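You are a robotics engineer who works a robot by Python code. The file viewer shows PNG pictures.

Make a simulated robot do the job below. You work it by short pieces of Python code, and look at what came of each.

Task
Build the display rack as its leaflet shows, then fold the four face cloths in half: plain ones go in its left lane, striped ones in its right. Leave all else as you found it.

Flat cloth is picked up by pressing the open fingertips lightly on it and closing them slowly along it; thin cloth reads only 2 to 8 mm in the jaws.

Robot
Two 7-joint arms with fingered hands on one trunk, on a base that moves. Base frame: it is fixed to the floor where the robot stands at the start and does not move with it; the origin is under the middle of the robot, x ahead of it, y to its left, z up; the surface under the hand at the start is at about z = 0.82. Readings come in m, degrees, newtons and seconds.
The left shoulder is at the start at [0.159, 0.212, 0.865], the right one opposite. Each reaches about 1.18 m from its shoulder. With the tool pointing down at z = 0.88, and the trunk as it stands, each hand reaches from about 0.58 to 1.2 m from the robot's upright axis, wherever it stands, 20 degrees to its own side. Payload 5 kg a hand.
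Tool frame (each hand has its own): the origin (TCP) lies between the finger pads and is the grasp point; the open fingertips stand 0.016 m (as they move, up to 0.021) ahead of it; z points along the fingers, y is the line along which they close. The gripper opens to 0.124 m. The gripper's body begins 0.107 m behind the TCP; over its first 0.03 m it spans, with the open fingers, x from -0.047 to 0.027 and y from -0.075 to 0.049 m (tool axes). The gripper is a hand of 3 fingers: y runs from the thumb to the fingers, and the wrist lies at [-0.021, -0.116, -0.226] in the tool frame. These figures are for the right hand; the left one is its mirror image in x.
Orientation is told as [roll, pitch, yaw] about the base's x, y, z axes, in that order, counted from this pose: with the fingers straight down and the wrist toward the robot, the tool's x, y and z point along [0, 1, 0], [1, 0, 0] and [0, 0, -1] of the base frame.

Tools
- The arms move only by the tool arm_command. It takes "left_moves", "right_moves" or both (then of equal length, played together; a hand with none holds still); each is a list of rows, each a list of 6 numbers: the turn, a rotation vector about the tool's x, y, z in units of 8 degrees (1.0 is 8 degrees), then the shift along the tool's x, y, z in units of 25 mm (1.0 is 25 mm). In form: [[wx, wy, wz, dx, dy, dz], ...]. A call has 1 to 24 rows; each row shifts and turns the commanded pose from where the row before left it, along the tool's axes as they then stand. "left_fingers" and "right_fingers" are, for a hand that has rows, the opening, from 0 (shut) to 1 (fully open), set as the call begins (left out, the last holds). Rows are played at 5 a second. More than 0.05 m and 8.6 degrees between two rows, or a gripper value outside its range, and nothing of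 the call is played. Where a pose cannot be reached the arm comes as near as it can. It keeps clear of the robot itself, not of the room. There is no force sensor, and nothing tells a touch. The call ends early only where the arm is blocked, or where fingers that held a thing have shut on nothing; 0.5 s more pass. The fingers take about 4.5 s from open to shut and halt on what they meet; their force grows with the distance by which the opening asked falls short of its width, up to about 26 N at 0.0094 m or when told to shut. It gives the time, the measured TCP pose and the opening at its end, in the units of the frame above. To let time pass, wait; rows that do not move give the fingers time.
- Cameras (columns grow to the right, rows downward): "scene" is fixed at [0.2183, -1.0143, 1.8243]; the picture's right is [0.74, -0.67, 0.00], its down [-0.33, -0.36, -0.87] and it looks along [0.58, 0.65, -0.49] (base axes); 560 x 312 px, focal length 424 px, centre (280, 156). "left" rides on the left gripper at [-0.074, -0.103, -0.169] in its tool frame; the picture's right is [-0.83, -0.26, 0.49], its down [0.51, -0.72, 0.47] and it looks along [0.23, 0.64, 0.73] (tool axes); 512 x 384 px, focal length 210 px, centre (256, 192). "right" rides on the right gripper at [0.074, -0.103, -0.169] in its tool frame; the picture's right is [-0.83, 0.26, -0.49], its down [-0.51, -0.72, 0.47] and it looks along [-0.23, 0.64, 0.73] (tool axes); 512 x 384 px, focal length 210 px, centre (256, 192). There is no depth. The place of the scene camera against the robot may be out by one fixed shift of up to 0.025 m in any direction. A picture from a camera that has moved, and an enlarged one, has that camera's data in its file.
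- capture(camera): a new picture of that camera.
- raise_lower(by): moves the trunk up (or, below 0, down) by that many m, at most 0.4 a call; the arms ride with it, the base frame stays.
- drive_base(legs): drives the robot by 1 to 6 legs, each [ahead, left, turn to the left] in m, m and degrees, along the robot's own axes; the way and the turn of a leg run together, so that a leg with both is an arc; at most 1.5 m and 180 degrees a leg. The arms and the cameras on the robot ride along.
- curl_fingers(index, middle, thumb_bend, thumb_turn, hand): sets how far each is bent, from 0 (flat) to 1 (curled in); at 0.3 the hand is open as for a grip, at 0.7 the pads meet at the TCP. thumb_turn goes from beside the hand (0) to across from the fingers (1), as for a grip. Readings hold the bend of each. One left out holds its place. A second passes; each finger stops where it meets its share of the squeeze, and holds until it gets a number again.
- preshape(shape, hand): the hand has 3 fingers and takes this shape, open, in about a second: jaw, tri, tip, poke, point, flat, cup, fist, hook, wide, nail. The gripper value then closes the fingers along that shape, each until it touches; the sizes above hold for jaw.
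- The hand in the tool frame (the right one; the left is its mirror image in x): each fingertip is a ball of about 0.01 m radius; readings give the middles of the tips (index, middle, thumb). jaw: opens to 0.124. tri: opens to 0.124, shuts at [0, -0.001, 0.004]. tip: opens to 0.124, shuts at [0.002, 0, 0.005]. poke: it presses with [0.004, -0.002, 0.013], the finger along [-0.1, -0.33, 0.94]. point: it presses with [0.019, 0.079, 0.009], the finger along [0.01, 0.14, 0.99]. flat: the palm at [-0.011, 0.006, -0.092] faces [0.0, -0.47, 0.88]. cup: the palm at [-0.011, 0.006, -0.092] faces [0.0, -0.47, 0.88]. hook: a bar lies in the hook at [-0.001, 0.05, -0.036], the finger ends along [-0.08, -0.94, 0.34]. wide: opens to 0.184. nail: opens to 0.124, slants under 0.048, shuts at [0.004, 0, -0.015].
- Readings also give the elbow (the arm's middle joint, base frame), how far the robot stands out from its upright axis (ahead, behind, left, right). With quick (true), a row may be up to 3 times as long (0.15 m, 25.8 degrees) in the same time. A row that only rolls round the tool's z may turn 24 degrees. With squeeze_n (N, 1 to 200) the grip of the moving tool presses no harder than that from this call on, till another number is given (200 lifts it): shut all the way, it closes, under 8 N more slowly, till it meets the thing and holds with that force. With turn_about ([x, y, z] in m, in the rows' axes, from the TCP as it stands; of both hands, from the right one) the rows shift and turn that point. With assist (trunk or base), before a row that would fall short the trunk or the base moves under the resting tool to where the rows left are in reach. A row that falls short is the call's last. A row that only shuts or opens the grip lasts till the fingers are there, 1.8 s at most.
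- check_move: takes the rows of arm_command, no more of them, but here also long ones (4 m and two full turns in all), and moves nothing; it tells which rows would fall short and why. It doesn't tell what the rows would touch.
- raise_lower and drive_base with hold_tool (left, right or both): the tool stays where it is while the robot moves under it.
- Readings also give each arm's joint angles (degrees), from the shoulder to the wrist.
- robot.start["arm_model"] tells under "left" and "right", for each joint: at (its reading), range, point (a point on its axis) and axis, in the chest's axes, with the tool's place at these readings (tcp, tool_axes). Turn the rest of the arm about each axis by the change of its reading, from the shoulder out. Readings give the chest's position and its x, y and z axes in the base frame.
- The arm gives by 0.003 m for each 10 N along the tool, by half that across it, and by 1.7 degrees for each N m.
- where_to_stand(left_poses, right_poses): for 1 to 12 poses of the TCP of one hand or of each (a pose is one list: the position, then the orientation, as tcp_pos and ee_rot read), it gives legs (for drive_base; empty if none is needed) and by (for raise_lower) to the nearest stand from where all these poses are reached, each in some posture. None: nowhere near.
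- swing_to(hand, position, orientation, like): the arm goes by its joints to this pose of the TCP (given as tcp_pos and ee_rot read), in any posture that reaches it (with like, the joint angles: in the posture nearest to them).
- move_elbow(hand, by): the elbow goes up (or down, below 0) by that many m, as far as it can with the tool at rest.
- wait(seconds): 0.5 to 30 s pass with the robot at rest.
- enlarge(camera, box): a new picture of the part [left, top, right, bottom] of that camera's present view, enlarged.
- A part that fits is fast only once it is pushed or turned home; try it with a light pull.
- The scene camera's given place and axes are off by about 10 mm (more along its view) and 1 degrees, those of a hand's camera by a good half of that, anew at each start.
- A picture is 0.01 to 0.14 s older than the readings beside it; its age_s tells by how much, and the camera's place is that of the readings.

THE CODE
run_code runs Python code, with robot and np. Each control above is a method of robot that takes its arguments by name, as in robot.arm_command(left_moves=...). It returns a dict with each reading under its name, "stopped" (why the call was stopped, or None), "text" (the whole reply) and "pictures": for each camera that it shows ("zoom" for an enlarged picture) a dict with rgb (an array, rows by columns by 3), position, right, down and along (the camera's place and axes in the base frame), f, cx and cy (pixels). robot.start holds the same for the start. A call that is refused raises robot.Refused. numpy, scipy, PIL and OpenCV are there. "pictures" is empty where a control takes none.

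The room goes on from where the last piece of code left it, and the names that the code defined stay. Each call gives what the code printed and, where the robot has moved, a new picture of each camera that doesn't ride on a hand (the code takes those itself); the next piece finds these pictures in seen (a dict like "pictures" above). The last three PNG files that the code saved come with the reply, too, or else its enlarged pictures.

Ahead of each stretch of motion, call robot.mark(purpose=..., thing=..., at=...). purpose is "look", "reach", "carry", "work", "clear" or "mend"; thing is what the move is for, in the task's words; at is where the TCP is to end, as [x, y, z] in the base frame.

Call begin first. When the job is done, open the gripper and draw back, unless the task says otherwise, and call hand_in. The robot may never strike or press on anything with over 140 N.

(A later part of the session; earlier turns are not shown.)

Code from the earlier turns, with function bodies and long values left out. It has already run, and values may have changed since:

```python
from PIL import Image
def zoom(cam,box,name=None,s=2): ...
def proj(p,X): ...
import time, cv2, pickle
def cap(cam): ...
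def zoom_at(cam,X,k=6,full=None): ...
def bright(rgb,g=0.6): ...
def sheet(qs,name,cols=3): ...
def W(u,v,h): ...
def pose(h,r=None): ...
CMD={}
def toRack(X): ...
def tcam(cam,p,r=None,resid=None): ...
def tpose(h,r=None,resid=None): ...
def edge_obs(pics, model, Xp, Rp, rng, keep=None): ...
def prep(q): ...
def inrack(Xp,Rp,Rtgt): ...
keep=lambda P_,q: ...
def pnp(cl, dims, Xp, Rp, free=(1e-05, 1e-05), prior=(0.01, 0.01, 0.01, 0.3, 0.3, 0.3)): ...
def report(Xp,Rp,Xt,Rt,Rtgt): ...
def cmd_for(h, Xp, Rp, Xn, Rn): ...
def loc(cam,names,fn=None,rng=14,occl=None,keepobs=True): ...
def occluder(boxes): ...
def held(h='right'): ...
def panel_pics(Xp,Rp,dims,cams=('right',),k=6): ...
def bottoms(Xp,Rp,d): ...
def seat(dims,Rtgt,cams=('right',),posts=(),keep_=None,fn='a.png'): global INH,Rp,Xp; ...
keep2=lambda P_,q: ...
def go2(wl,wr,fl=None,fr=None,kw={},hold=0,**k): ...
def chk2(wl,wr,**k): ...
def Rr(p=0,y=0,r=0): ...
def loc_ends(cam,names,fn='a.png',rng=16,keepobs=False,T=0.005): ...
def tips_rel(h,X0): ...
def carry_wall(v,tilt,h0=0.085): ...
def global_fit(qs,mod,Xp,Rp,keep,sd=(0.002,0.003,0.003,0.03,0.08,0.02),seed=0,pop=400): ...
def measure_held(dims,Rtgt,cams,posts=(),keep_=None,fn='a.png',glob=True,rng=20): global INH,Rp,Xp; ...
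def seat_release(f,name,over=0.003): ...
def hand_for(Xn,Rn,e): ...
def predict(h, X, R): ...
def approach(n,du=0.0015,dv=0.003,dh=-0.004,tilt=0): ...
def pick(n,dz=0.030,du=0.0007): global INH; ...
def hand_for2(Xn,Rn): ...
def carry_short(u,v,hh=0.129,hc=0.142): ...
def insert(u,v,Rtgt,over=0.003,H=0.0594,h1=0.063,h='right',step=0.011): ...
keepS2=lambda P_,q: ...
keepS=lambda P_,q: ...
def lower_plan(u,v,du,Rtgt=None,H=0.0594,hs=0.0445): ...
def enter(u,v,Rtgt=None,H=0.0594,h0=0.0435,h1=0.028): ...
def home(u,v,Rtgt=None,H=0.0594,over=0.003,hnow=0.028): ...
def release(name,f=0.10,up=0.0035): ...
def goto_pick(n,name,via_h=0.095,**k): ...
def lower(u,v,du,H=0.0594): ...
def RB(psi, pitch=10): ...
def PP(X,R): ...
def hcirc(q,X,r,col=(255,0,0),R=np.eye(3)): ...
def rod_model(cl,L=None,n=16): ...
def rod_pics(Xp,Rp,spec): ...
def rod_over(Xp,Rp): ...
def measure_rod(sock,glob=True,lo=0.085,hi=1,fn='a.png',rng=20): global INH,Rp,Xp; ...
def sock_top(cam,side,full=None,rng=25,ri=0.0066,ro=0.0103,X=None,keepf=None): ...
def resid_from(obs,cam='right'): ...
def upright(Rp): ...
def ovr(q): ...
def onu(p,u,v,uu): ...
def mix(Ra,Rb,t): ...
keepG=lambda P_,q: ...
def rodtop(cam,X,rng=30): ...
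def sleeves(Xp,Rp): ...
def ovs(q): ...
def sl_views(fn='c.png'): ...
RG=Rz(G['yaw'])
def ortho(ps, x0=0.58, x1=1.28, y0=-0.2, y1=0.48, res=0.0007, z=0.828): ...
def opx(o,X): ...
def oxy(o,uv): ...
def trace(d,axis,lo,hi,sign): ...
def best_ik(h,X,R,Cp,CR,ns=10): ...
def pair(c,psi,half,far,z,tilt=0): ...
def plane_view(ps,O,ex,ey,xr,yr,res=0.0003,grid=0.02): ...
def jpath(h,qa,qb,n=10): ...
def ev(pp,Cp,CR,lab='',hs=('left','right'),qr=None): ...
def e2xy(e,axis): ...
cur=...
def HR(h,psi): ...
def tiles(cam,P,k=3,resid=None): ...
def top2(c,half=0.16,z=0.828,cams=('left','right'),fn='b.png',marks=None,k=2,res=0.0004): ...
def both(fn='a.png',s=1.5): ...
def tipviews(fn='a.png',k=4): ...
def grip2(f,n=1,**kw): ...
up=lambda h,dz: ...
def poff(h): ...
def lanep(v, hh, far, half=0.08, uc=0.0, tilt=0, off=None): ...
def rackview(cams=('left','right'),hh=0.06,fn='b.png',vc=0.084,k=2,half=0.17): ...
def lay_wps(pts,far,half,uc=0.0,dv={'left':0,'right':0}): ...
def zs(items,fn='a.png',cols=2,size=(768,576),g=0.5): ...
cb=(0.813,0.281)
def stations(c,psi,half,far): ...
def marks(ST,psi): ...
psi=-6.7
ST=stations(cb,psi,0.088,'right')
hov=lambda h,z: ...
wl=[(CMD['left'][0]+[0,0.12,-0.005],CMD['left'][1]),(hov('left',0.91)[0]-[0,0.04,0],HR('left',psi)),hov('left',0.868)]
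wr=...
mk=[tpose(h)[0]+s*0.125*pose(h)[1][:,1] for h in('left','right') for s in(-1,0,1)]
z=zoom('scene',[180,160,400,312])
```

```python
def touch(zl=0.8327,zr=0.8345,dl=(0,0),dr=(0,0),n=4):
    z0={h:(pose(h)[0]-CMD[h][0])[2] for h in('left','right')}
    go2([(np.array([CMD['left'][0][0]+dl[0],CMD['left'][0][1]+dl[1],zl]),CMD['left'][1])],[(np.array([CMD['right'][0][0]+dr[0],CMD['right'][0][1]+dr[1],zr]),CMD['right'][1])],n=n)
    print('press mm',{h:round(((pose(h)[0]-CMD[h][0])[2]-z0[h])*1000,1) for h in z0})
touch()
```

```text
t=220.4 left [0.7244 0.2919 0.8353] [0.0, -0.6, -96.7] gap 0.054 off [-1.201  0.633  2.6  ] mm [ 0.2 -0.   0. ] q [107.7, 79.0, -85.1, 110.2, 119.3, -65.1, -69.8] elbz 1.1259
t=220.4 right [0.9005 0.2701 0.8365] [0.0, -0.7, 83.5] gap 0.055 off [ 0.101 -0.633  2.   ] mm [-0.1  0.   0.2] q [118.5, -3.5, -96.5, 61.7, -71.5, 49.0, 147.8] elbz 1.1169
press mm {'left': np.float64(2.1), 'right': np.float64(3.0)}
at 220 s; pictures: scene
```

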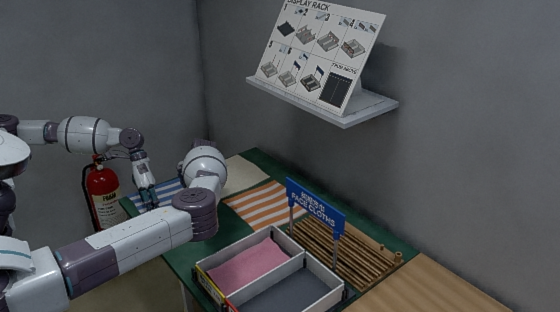

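```python
robot.mark(purpose='work',thing='blue-striped face cloth',at=[0.813,0.281,0.836])
grip2(0.0,n=2)
both('a.png'); OO=top2(cb,marks=mk,fn='b.png',k=2)
```

```text
t=224.1 left [0.7247 0.2915 0.8349] [0.0, -0.7, -96.6] gap 0.0135 off [-0.901  0.233  2.2  ] mm [ 0.1 -0.   0.1] q [107.7, 79.0, -85.2, 110.1, 119.4, -65.0, -69.8] elbz 1.1259
t=224.1 right [0.9004 0.2697 0.8364] [0.1, -0.7, 83.5] gap 0.0 off [ 0.001 -1.033  1.9  ] mm [-0.1  0.1  0.2] q [118.6, -3.5, -96.5, 61.7, -71.5, 49.1, 147.9] elbz 1.1169
[[-0.0091, 0.0123, 0.0038], [0.0161, 0.017, 0.0019], [-0.0009, -0.0093, 0.0012]] [[0.0083, -0.002, 0.0024], [-0.0153, -0.0034, 0.0021], [0.0017, -0.0223, 0.0027]]
at 224 s; pictures: scene, a.png, b.png
```

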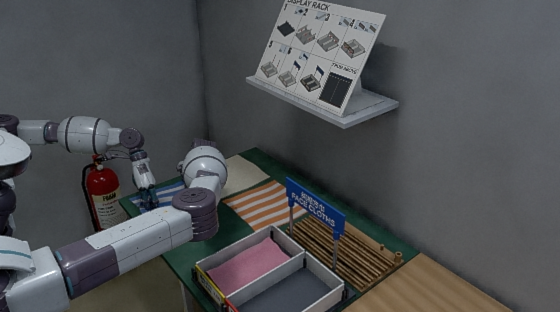

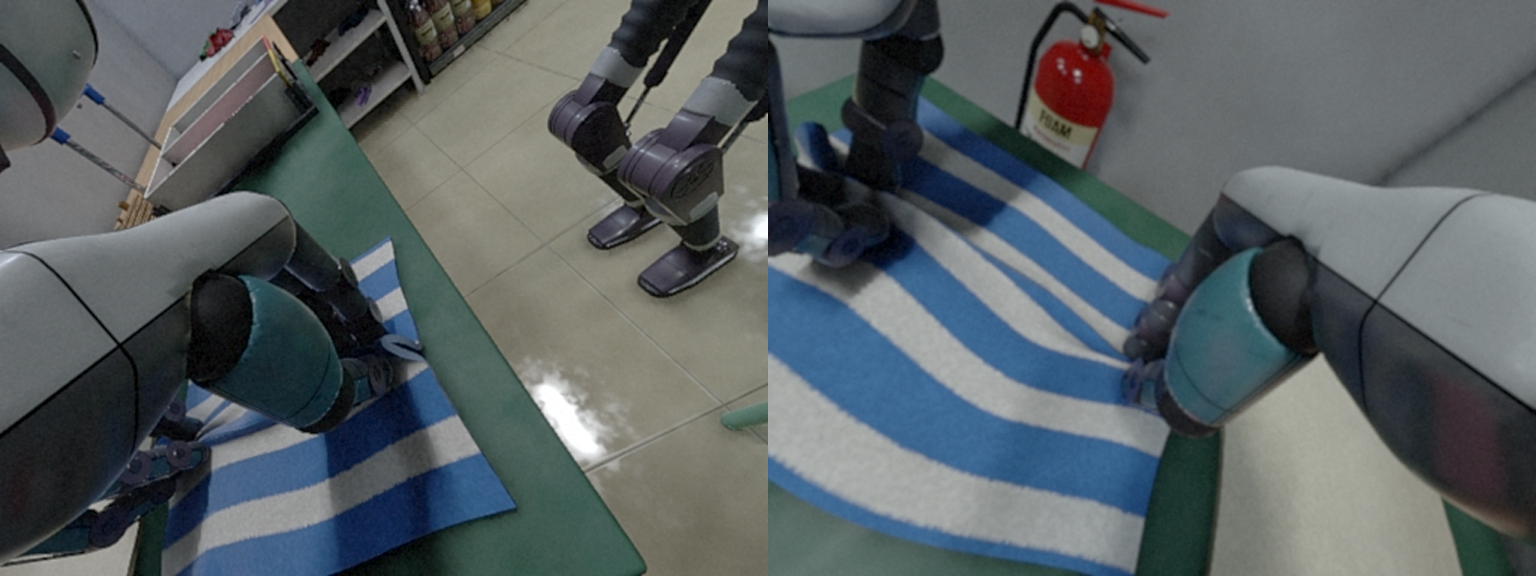

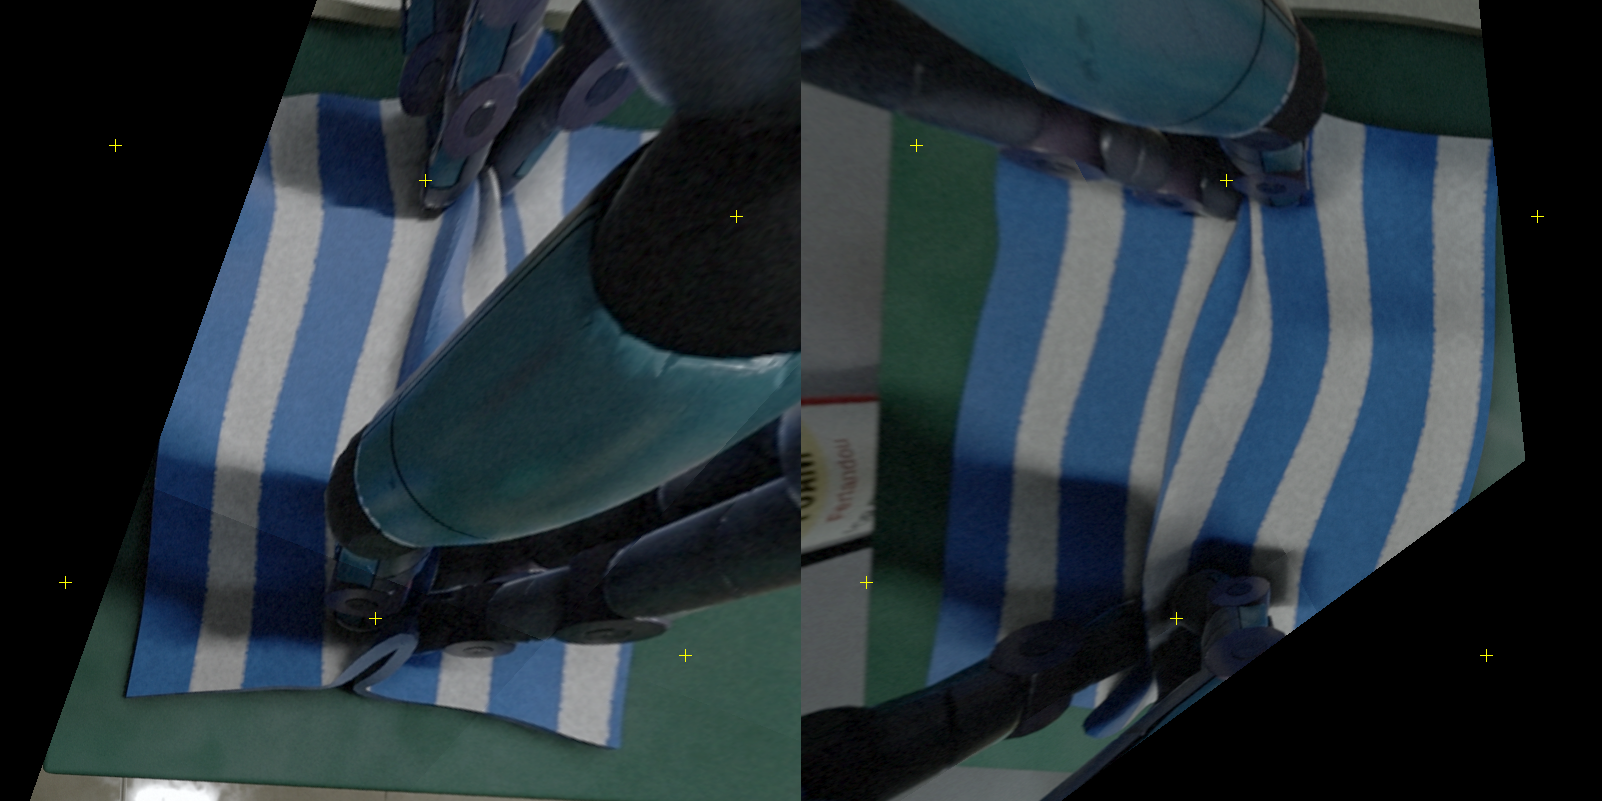

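```python
OFF={h:poff(h) for h in('left','right')}; print(OFF)
pc=lambda h:tpose(h)[0]+pose(h)[1]@OFF[h]
sp=np.linalg.norm(pc('left')-pc('right')); print('spacing',sp,toRack(pc('left')),toRack(pc('right')))
vm=(toRack(pc('left'))[1]+toRack(pc('right'))[1])/2; um=(toRack(pc('left'))[0]+toRack(pc('right'))[0])/2
HALF=sp/2+0.0005
a=lanep(vm-0.06,0.18,'right',HALF,uc=um+0.005,off=OFF)
go2([up('left',0.12),a['left']],[up('right',0.12),a['right']],step=0.025,blend=0.03)
print(cur['left_fingertips'],cur['right_fingertips']); both('a.png')
```

```text
{'left': array([0.    , 0.0027, 0.004 ]), 'right': array([ 0.    , -0.0125,  0.004 ])}
spacing 0.17705309543919315 [-0.1094  0.6116 -0.0053] [ 0.0664  0.5909 -0.0022]
t=226.8 left [0.724  0.2213 1.0205] [-0.1, -0.9, -93.3] gap 0.007 off [-0.6266  0.2272  0.3045] mm [-0.1  0.1 -0.2] q [120.4, 74.5, -75.9, 114.9, 122.1, -74.9, -47.7] elbz 1.157
t=226.8 right [0.9033 0.2197 1.0187] [0.0, -0.7, 87.0] gap 0.0 off [ 0.2061 -0.1397  0.0874] mm [-0.1  0.   0.1] q [129.2, 1.9, -88.9, 65.5, -64.8, 61.4, 146.4] elbz 1.21
[[-0.011, 0.0124, 0.0062], [0.0154, 0.0151, 0.0028], [-0.0022, -0.0085, 0.0007]] [[0.0074, -0.0005, 0.0036], [-0.0153, -0.0034, 0.0021], [0.0009, -0.0216, 0.0024]]
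at 227 s; pictures: scene, a.png
```

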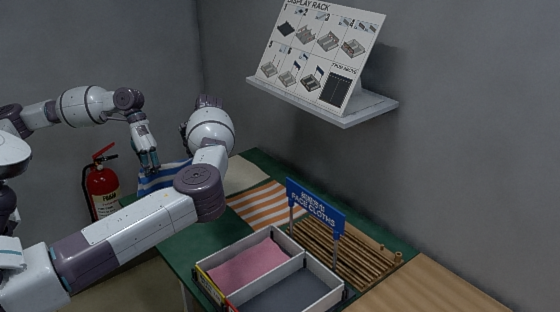

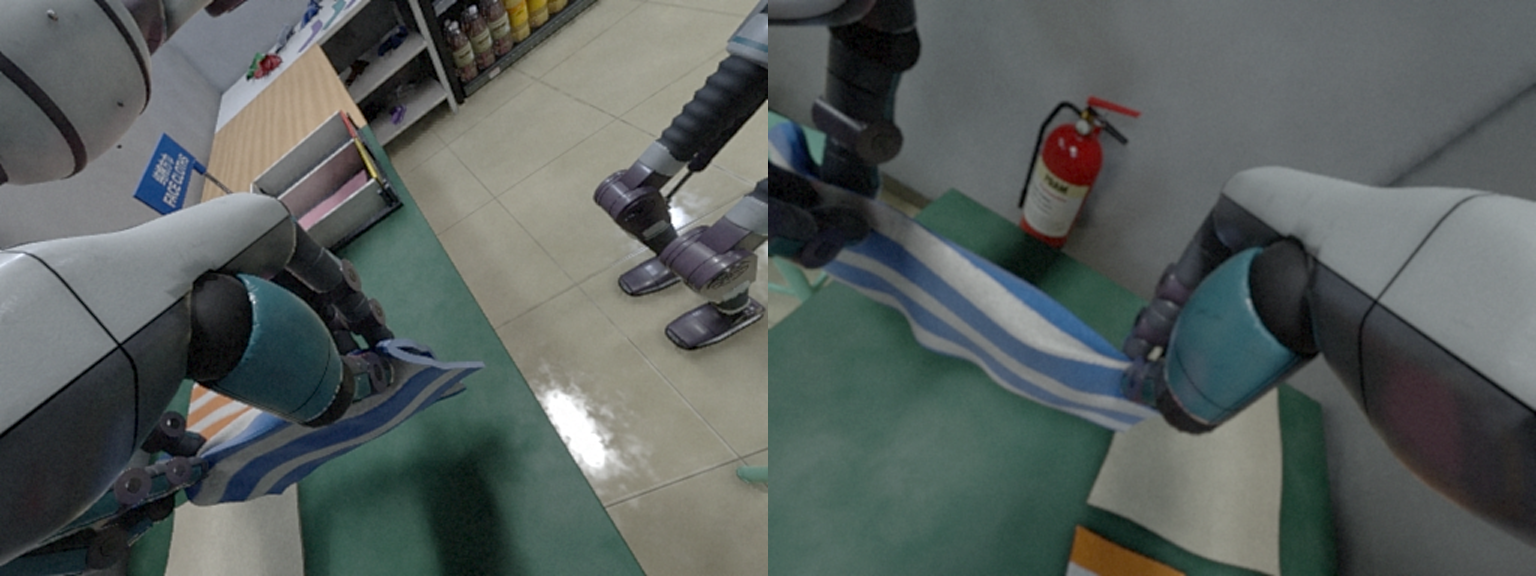

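```python
def hemview(fn='b.png',d=0.1):
    c=(pc('left')+pc('right'))/2; r=toRack(c); ims=[]
    for cam in('left','right'):
        g=np.array([W(r[0]+a,r[1]+b,r[2]-d) for a in np.linspace(-0.15,0.15,7) for b in np.linspace(-0.08,0.08,5)]); ps=tiles(cam,g,2)
        ims.append(plane_view(ps,W(r[0],r[1],r[2]-d),-RG[:,1],-RG[:,0],(-0.11,0.11),(-0.17,0.17),res=0.0004,grid=0.02))
    Image.fromarray(np.hstack(ims)).save(fn)
hemview()
zs([('left',(285,255),4),('scene',(165,175),6)],size=(768,576))
```

```text
at 228 s; pictures: b.png, a.png
```

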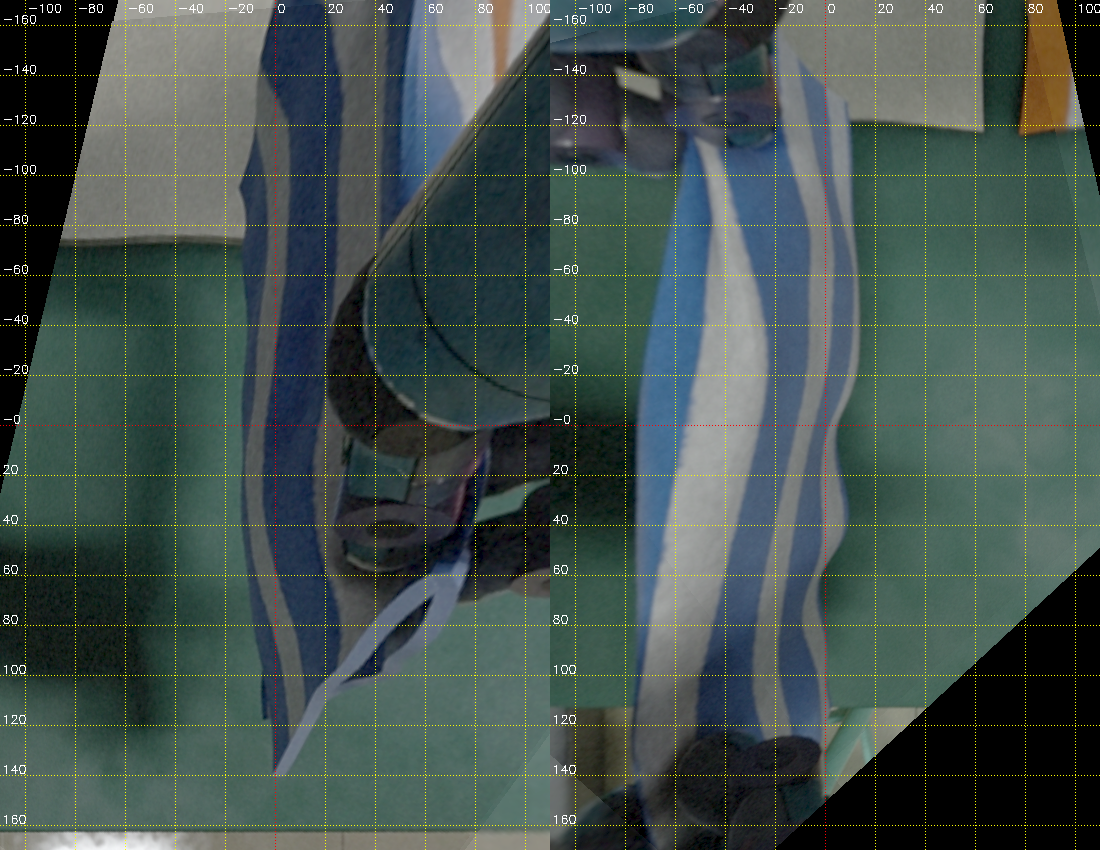

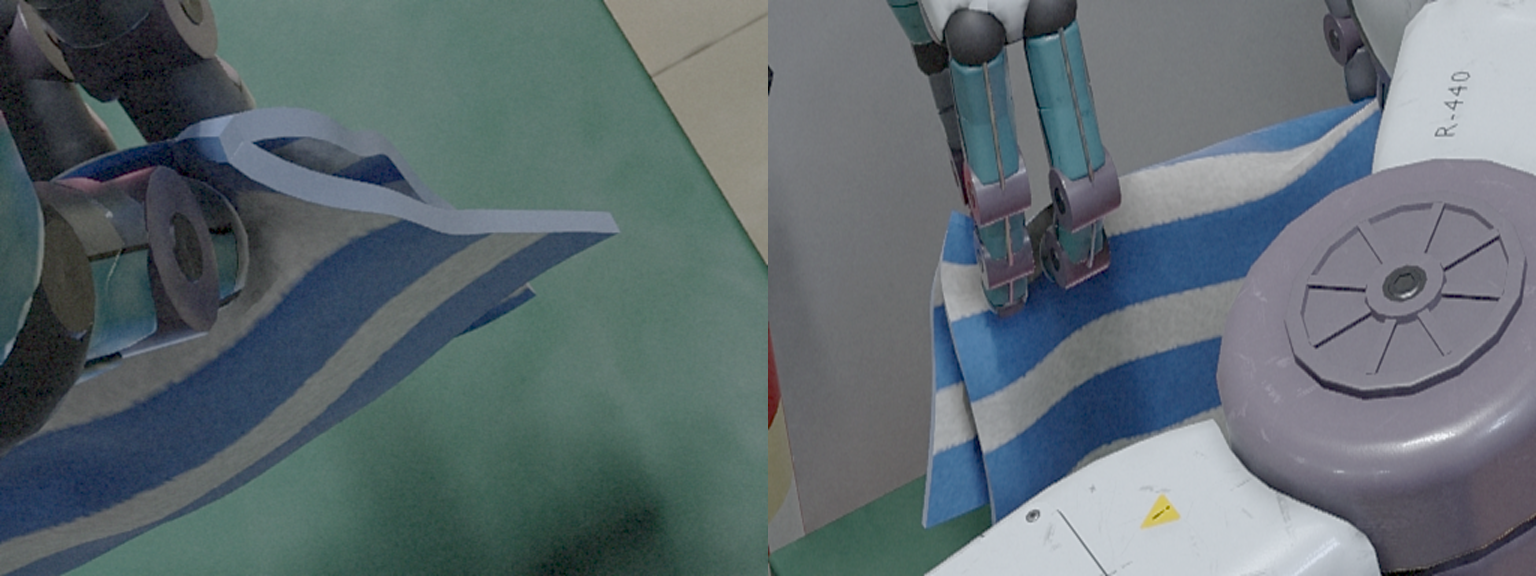

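```python
OFF={h:poff(h) for h in('left','right')}; print(OFF)
UC=0.006
wl,wr=lay_wps([(0.25,0.20),(-0.085,0.198),(-0.118,0.135),(-0.152,0.116)],'right',HALF,uc=UC)
chk2(wl,wr,step=0.038,blend=0.02)
```

```text
{'left': array([0.    , 0.0026, 0.004 ]), 'right': array([ 0.    , -0.0118,  0.004 ])}
22 every row is in reach
left fingertips at the last pose, as now bent (base frame): [[0.698, -0.483, 0.951], [0.723, -0.488, 0.954], [0.708, -0.463, 0.955]]
right fingertips at the last pose, as now bent (base frame): [[0.881, -0.475, 0.951], [0.905, -0.478, 0.952], [0.887, -0.495, 0.951]]
at 228 s; pictures: scene
```

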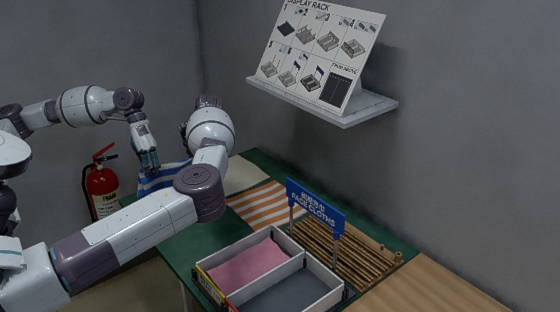

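```python
robot.mark(purpose='carry',thing='blue-striped face cloth',at=W(0,-0.06,0.05).tolist())
wl,wr=lay_wps([(0.25,0.20),(-0.07,0.198),(-0.105,0.18)],'right',HALF,uc=UC)
go2(wl,wr,step=0.038,blend=0.03)
rackview(hh=0.07,vc=-0.084,fn='b.png'); both('a.png')
```

```text
t=232.5 left [ 0.7119 -0.4258  1.021 ] [0.1, -0.6, -93.0] gap 0.007 off [-0.6337 -0.1278  0.7692] mm [ 0.2 -0.1  0.1] q [128.1, 2.3, -86.2, 84.8, 98.2, -57.0, -5.0] elbz 1.208
t=232.5 right [ 0.8915 -0.4275  1.0179] [-0.1, -0.9, 86.9] gap 0.0 off [ 0.243  -0.1174 -0.8775] mm [ 0.1 -0.1 -0. ] q [125.1, 50.6, -83.6, 68.7, -55.2, 87.4, 107.2] elbz 1.178
at 234 s; pictures: scene, b.png, a.png
```

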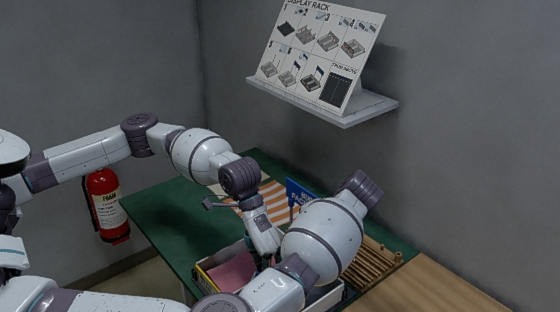

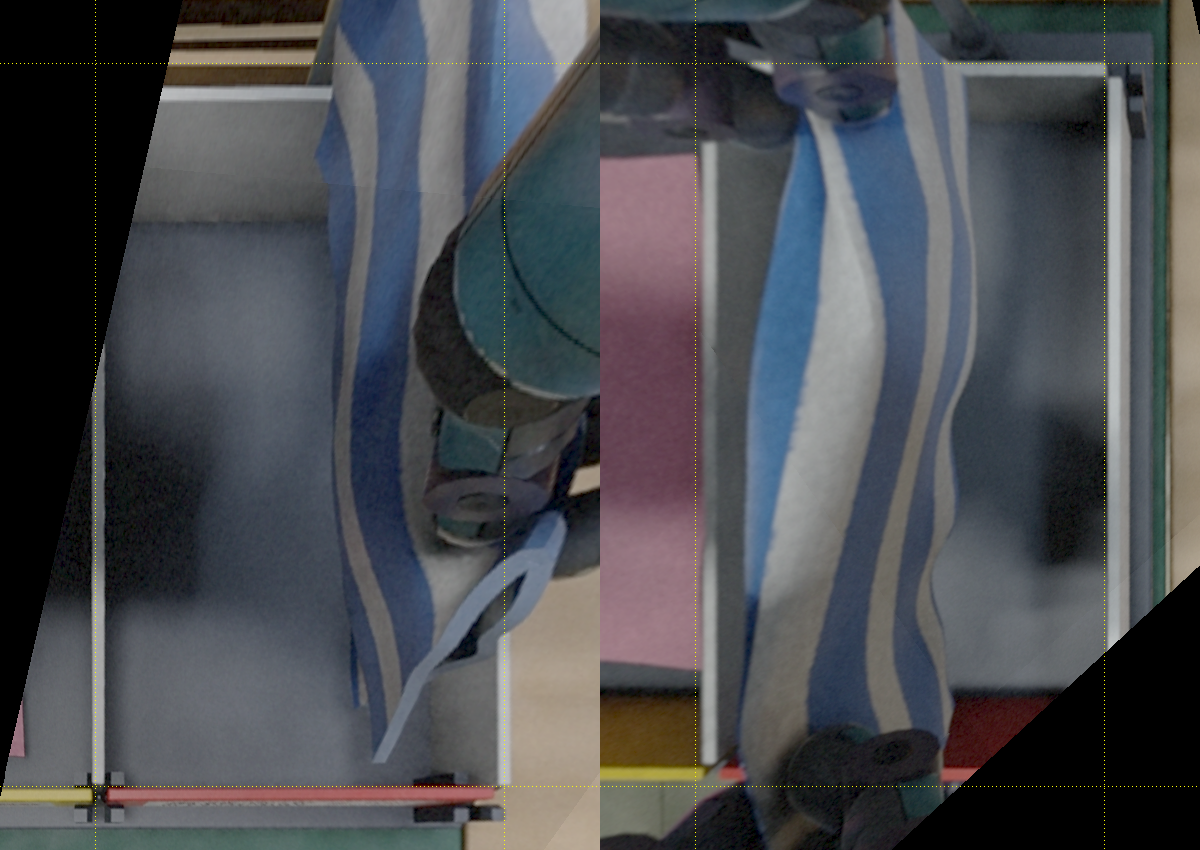

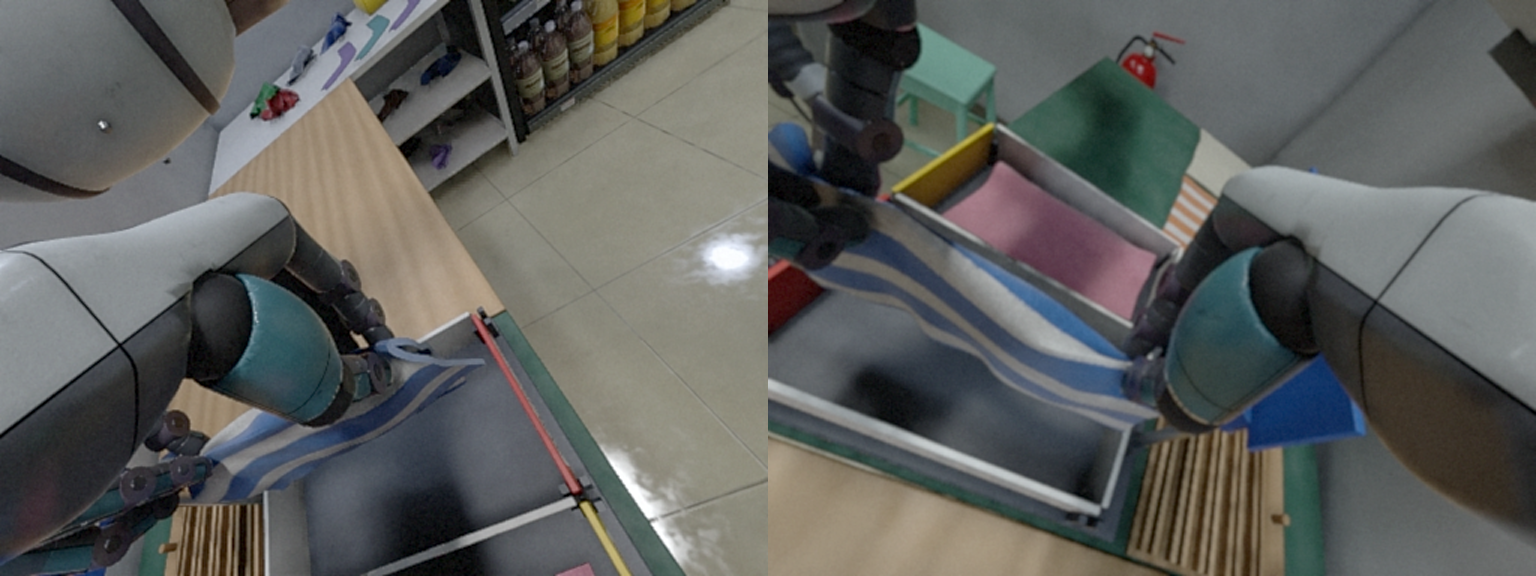

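```python
UC=0.0035
wl,wr=lay_wps([(-0.120,0.135),(-0.151,0.117),(-0.151,0.110)],'right',HALF,uc=UC)
go2(wl,wr,step=0.018,blend=0.012)
both('a.png'); rackview(hh=0.006,vc=-0.084,fn='b.png')
```

```text
t=235.7 left [ 0.7077 -0.471   0.9509] [0.2, -0.7, -93.0] gap 0.007 off [-0.737   0.4979  0.7643] mm [ 0.1 -0.2  0.1] q [124.1, -2.9, -89.4, 79.9, 94.5, -53.2, -5.3] elbz 1.168
t=235.7 right [ 0.8864 -0.4728  0.9483] [-0.2, -0.8, 86.9] gap 0.0 off [ 0.5403  0.3419 -0.2058] mm [-0.  -0.2 -0. ] q [120.3, 52.6, -83.6, 66.1, -56.0, 86.3, 100.4] elbz 1.1471
at 237 s; pictures: scene, a.png, b.png
```

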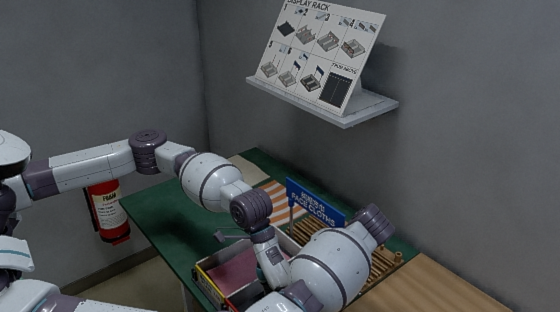

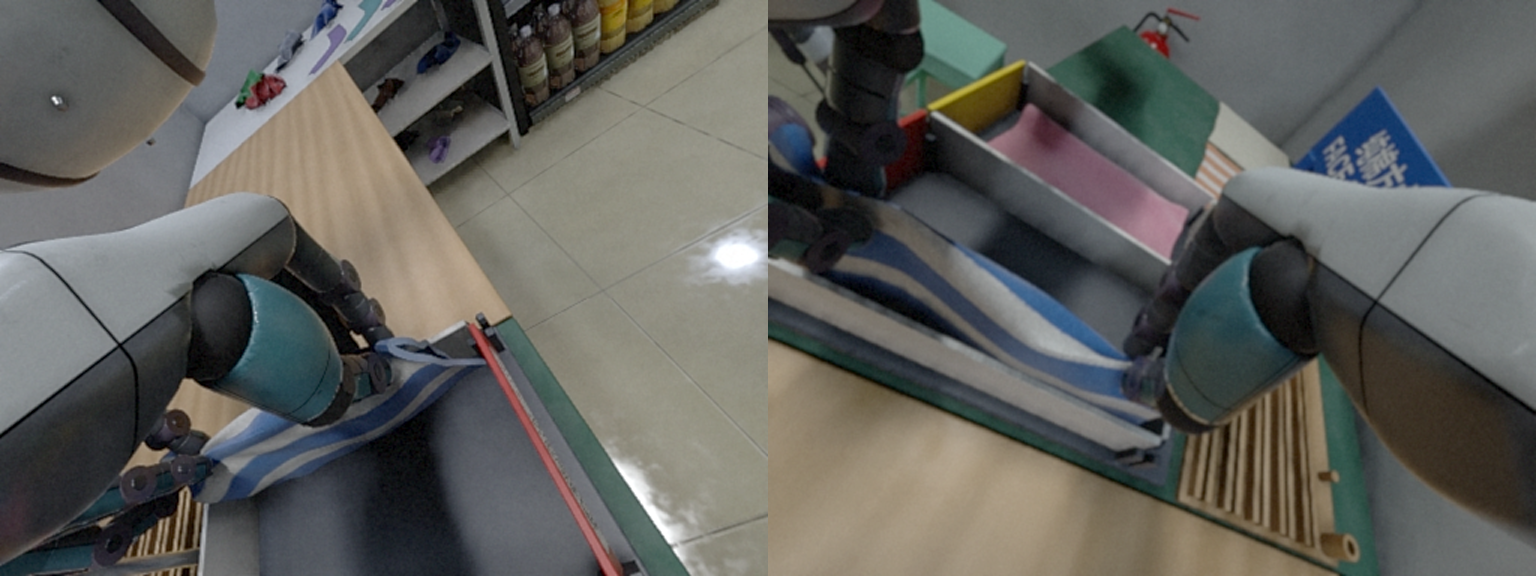

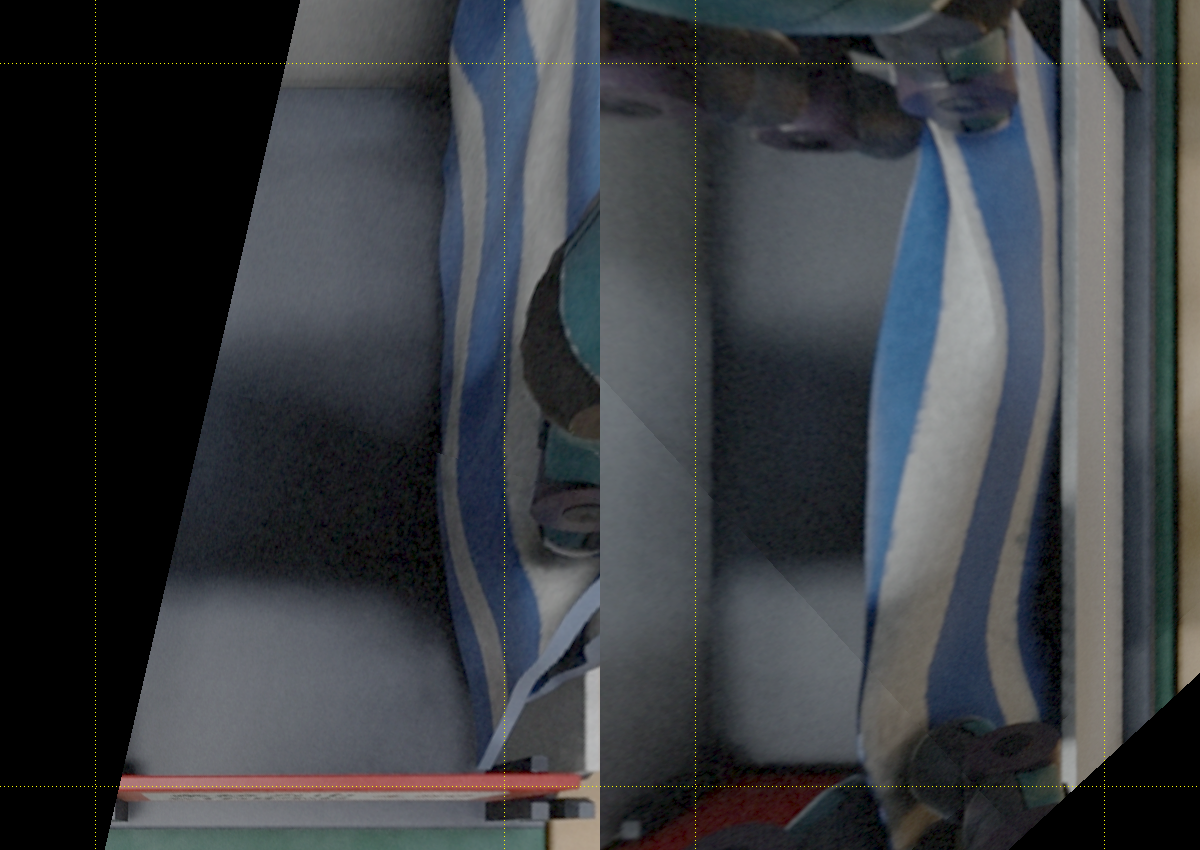

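```python
wl,wr=lay_wps([(-0.133,0.105),(-0.106,0.093),(-0.080,0.074),(-0.064,0.058),(-0.058,0.048)],'right',HALF,uc=UC)
go2(wl,wr,step=0.016,blend=0.01)
both('a.png'); rackview(hh=0.006,vc=-0.084,fn='b.png')
```

```text
t=239.3 left [ 0.7128 -0.378   0.889 ] [0.2, -0.7, -93.0] gap 0.007 off [-0.6632  0.5994  0.9409] mm [ 0.1 -0.2  0.1] q [120.9, 8.3, -93.2, 91.9, 90.8, -49.0, -4.4] elbz 1.1399
t=239.3 right [ 0.8906 -0.3803  0.8861] [-0.1, -0.8, 86.9] gap 0.0 off [-0.0316 -0.0113 -0.3944] mm [-0.  -0.1 -0. ] q [116.7, 50.1, -86.0, 74.0, -57.4, 76.0, 105.8] elbz 1.1241
at 239 s; pictures: scene, a.png, b.png
```

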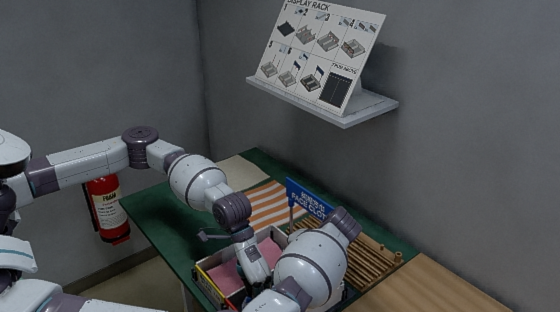

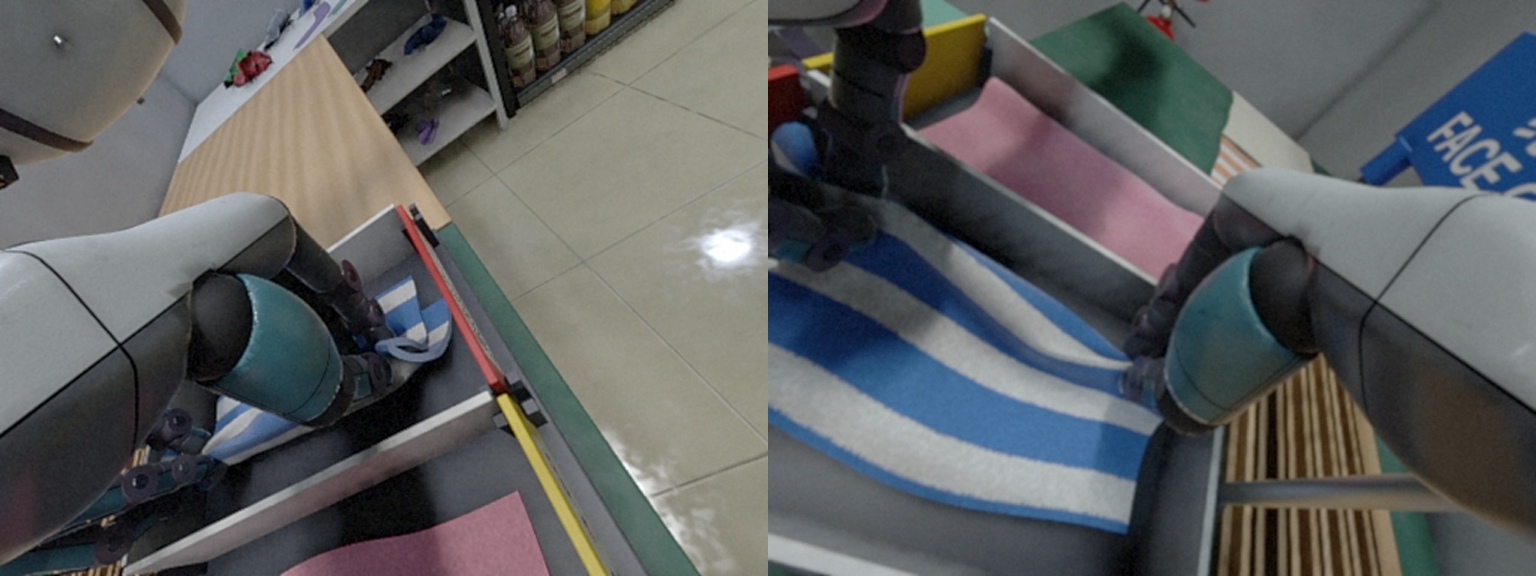

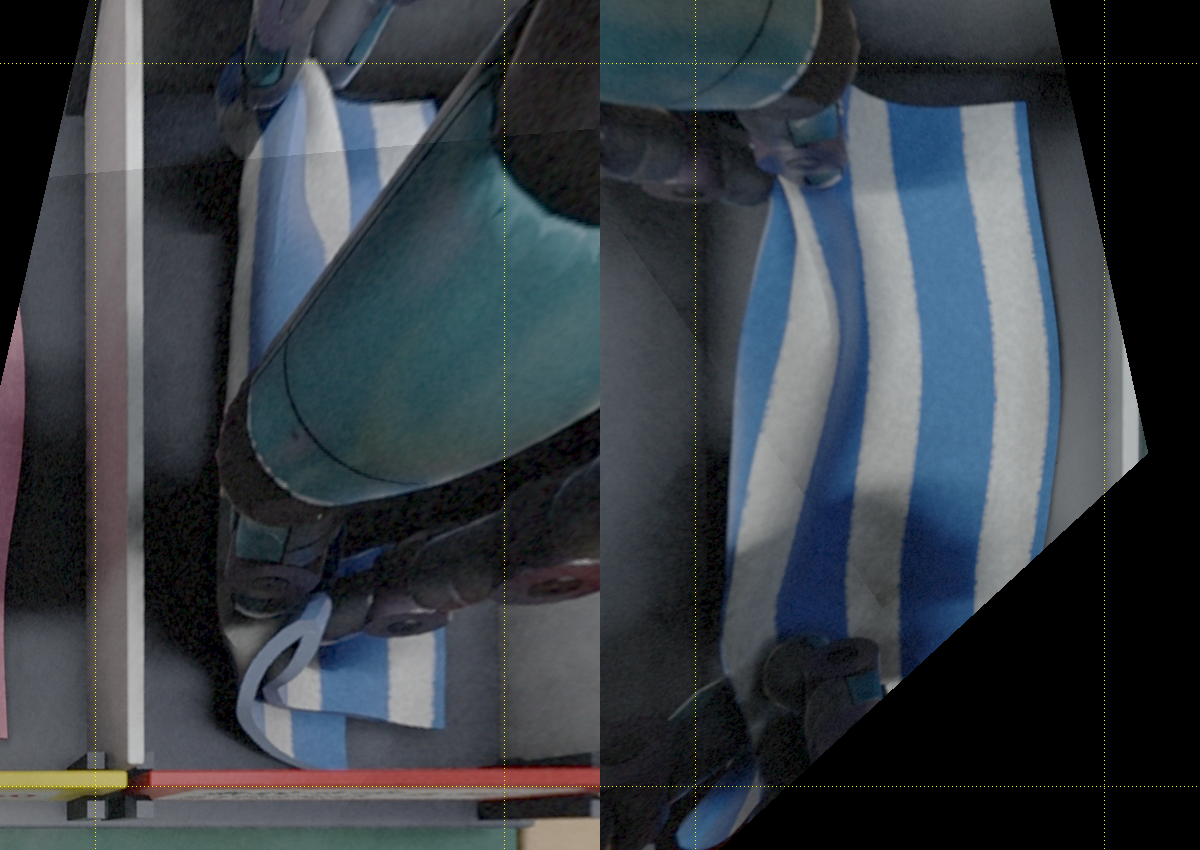

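```python
zs([('left',(272,215),5),('left',(140,290),5),('right',(45,150),4),('right',(230,250),4)])
zs([('left',W(-0.12,0.05,0.005),6),('right',W(-0.11,0.14,0.015),6),('right',W(0.1,0.14,0.015),6),('scene',W(-0.1,0.12,0.01),6)],fn='b.png')
```

```text
at 239 s; pictures: a.png, b.png
```

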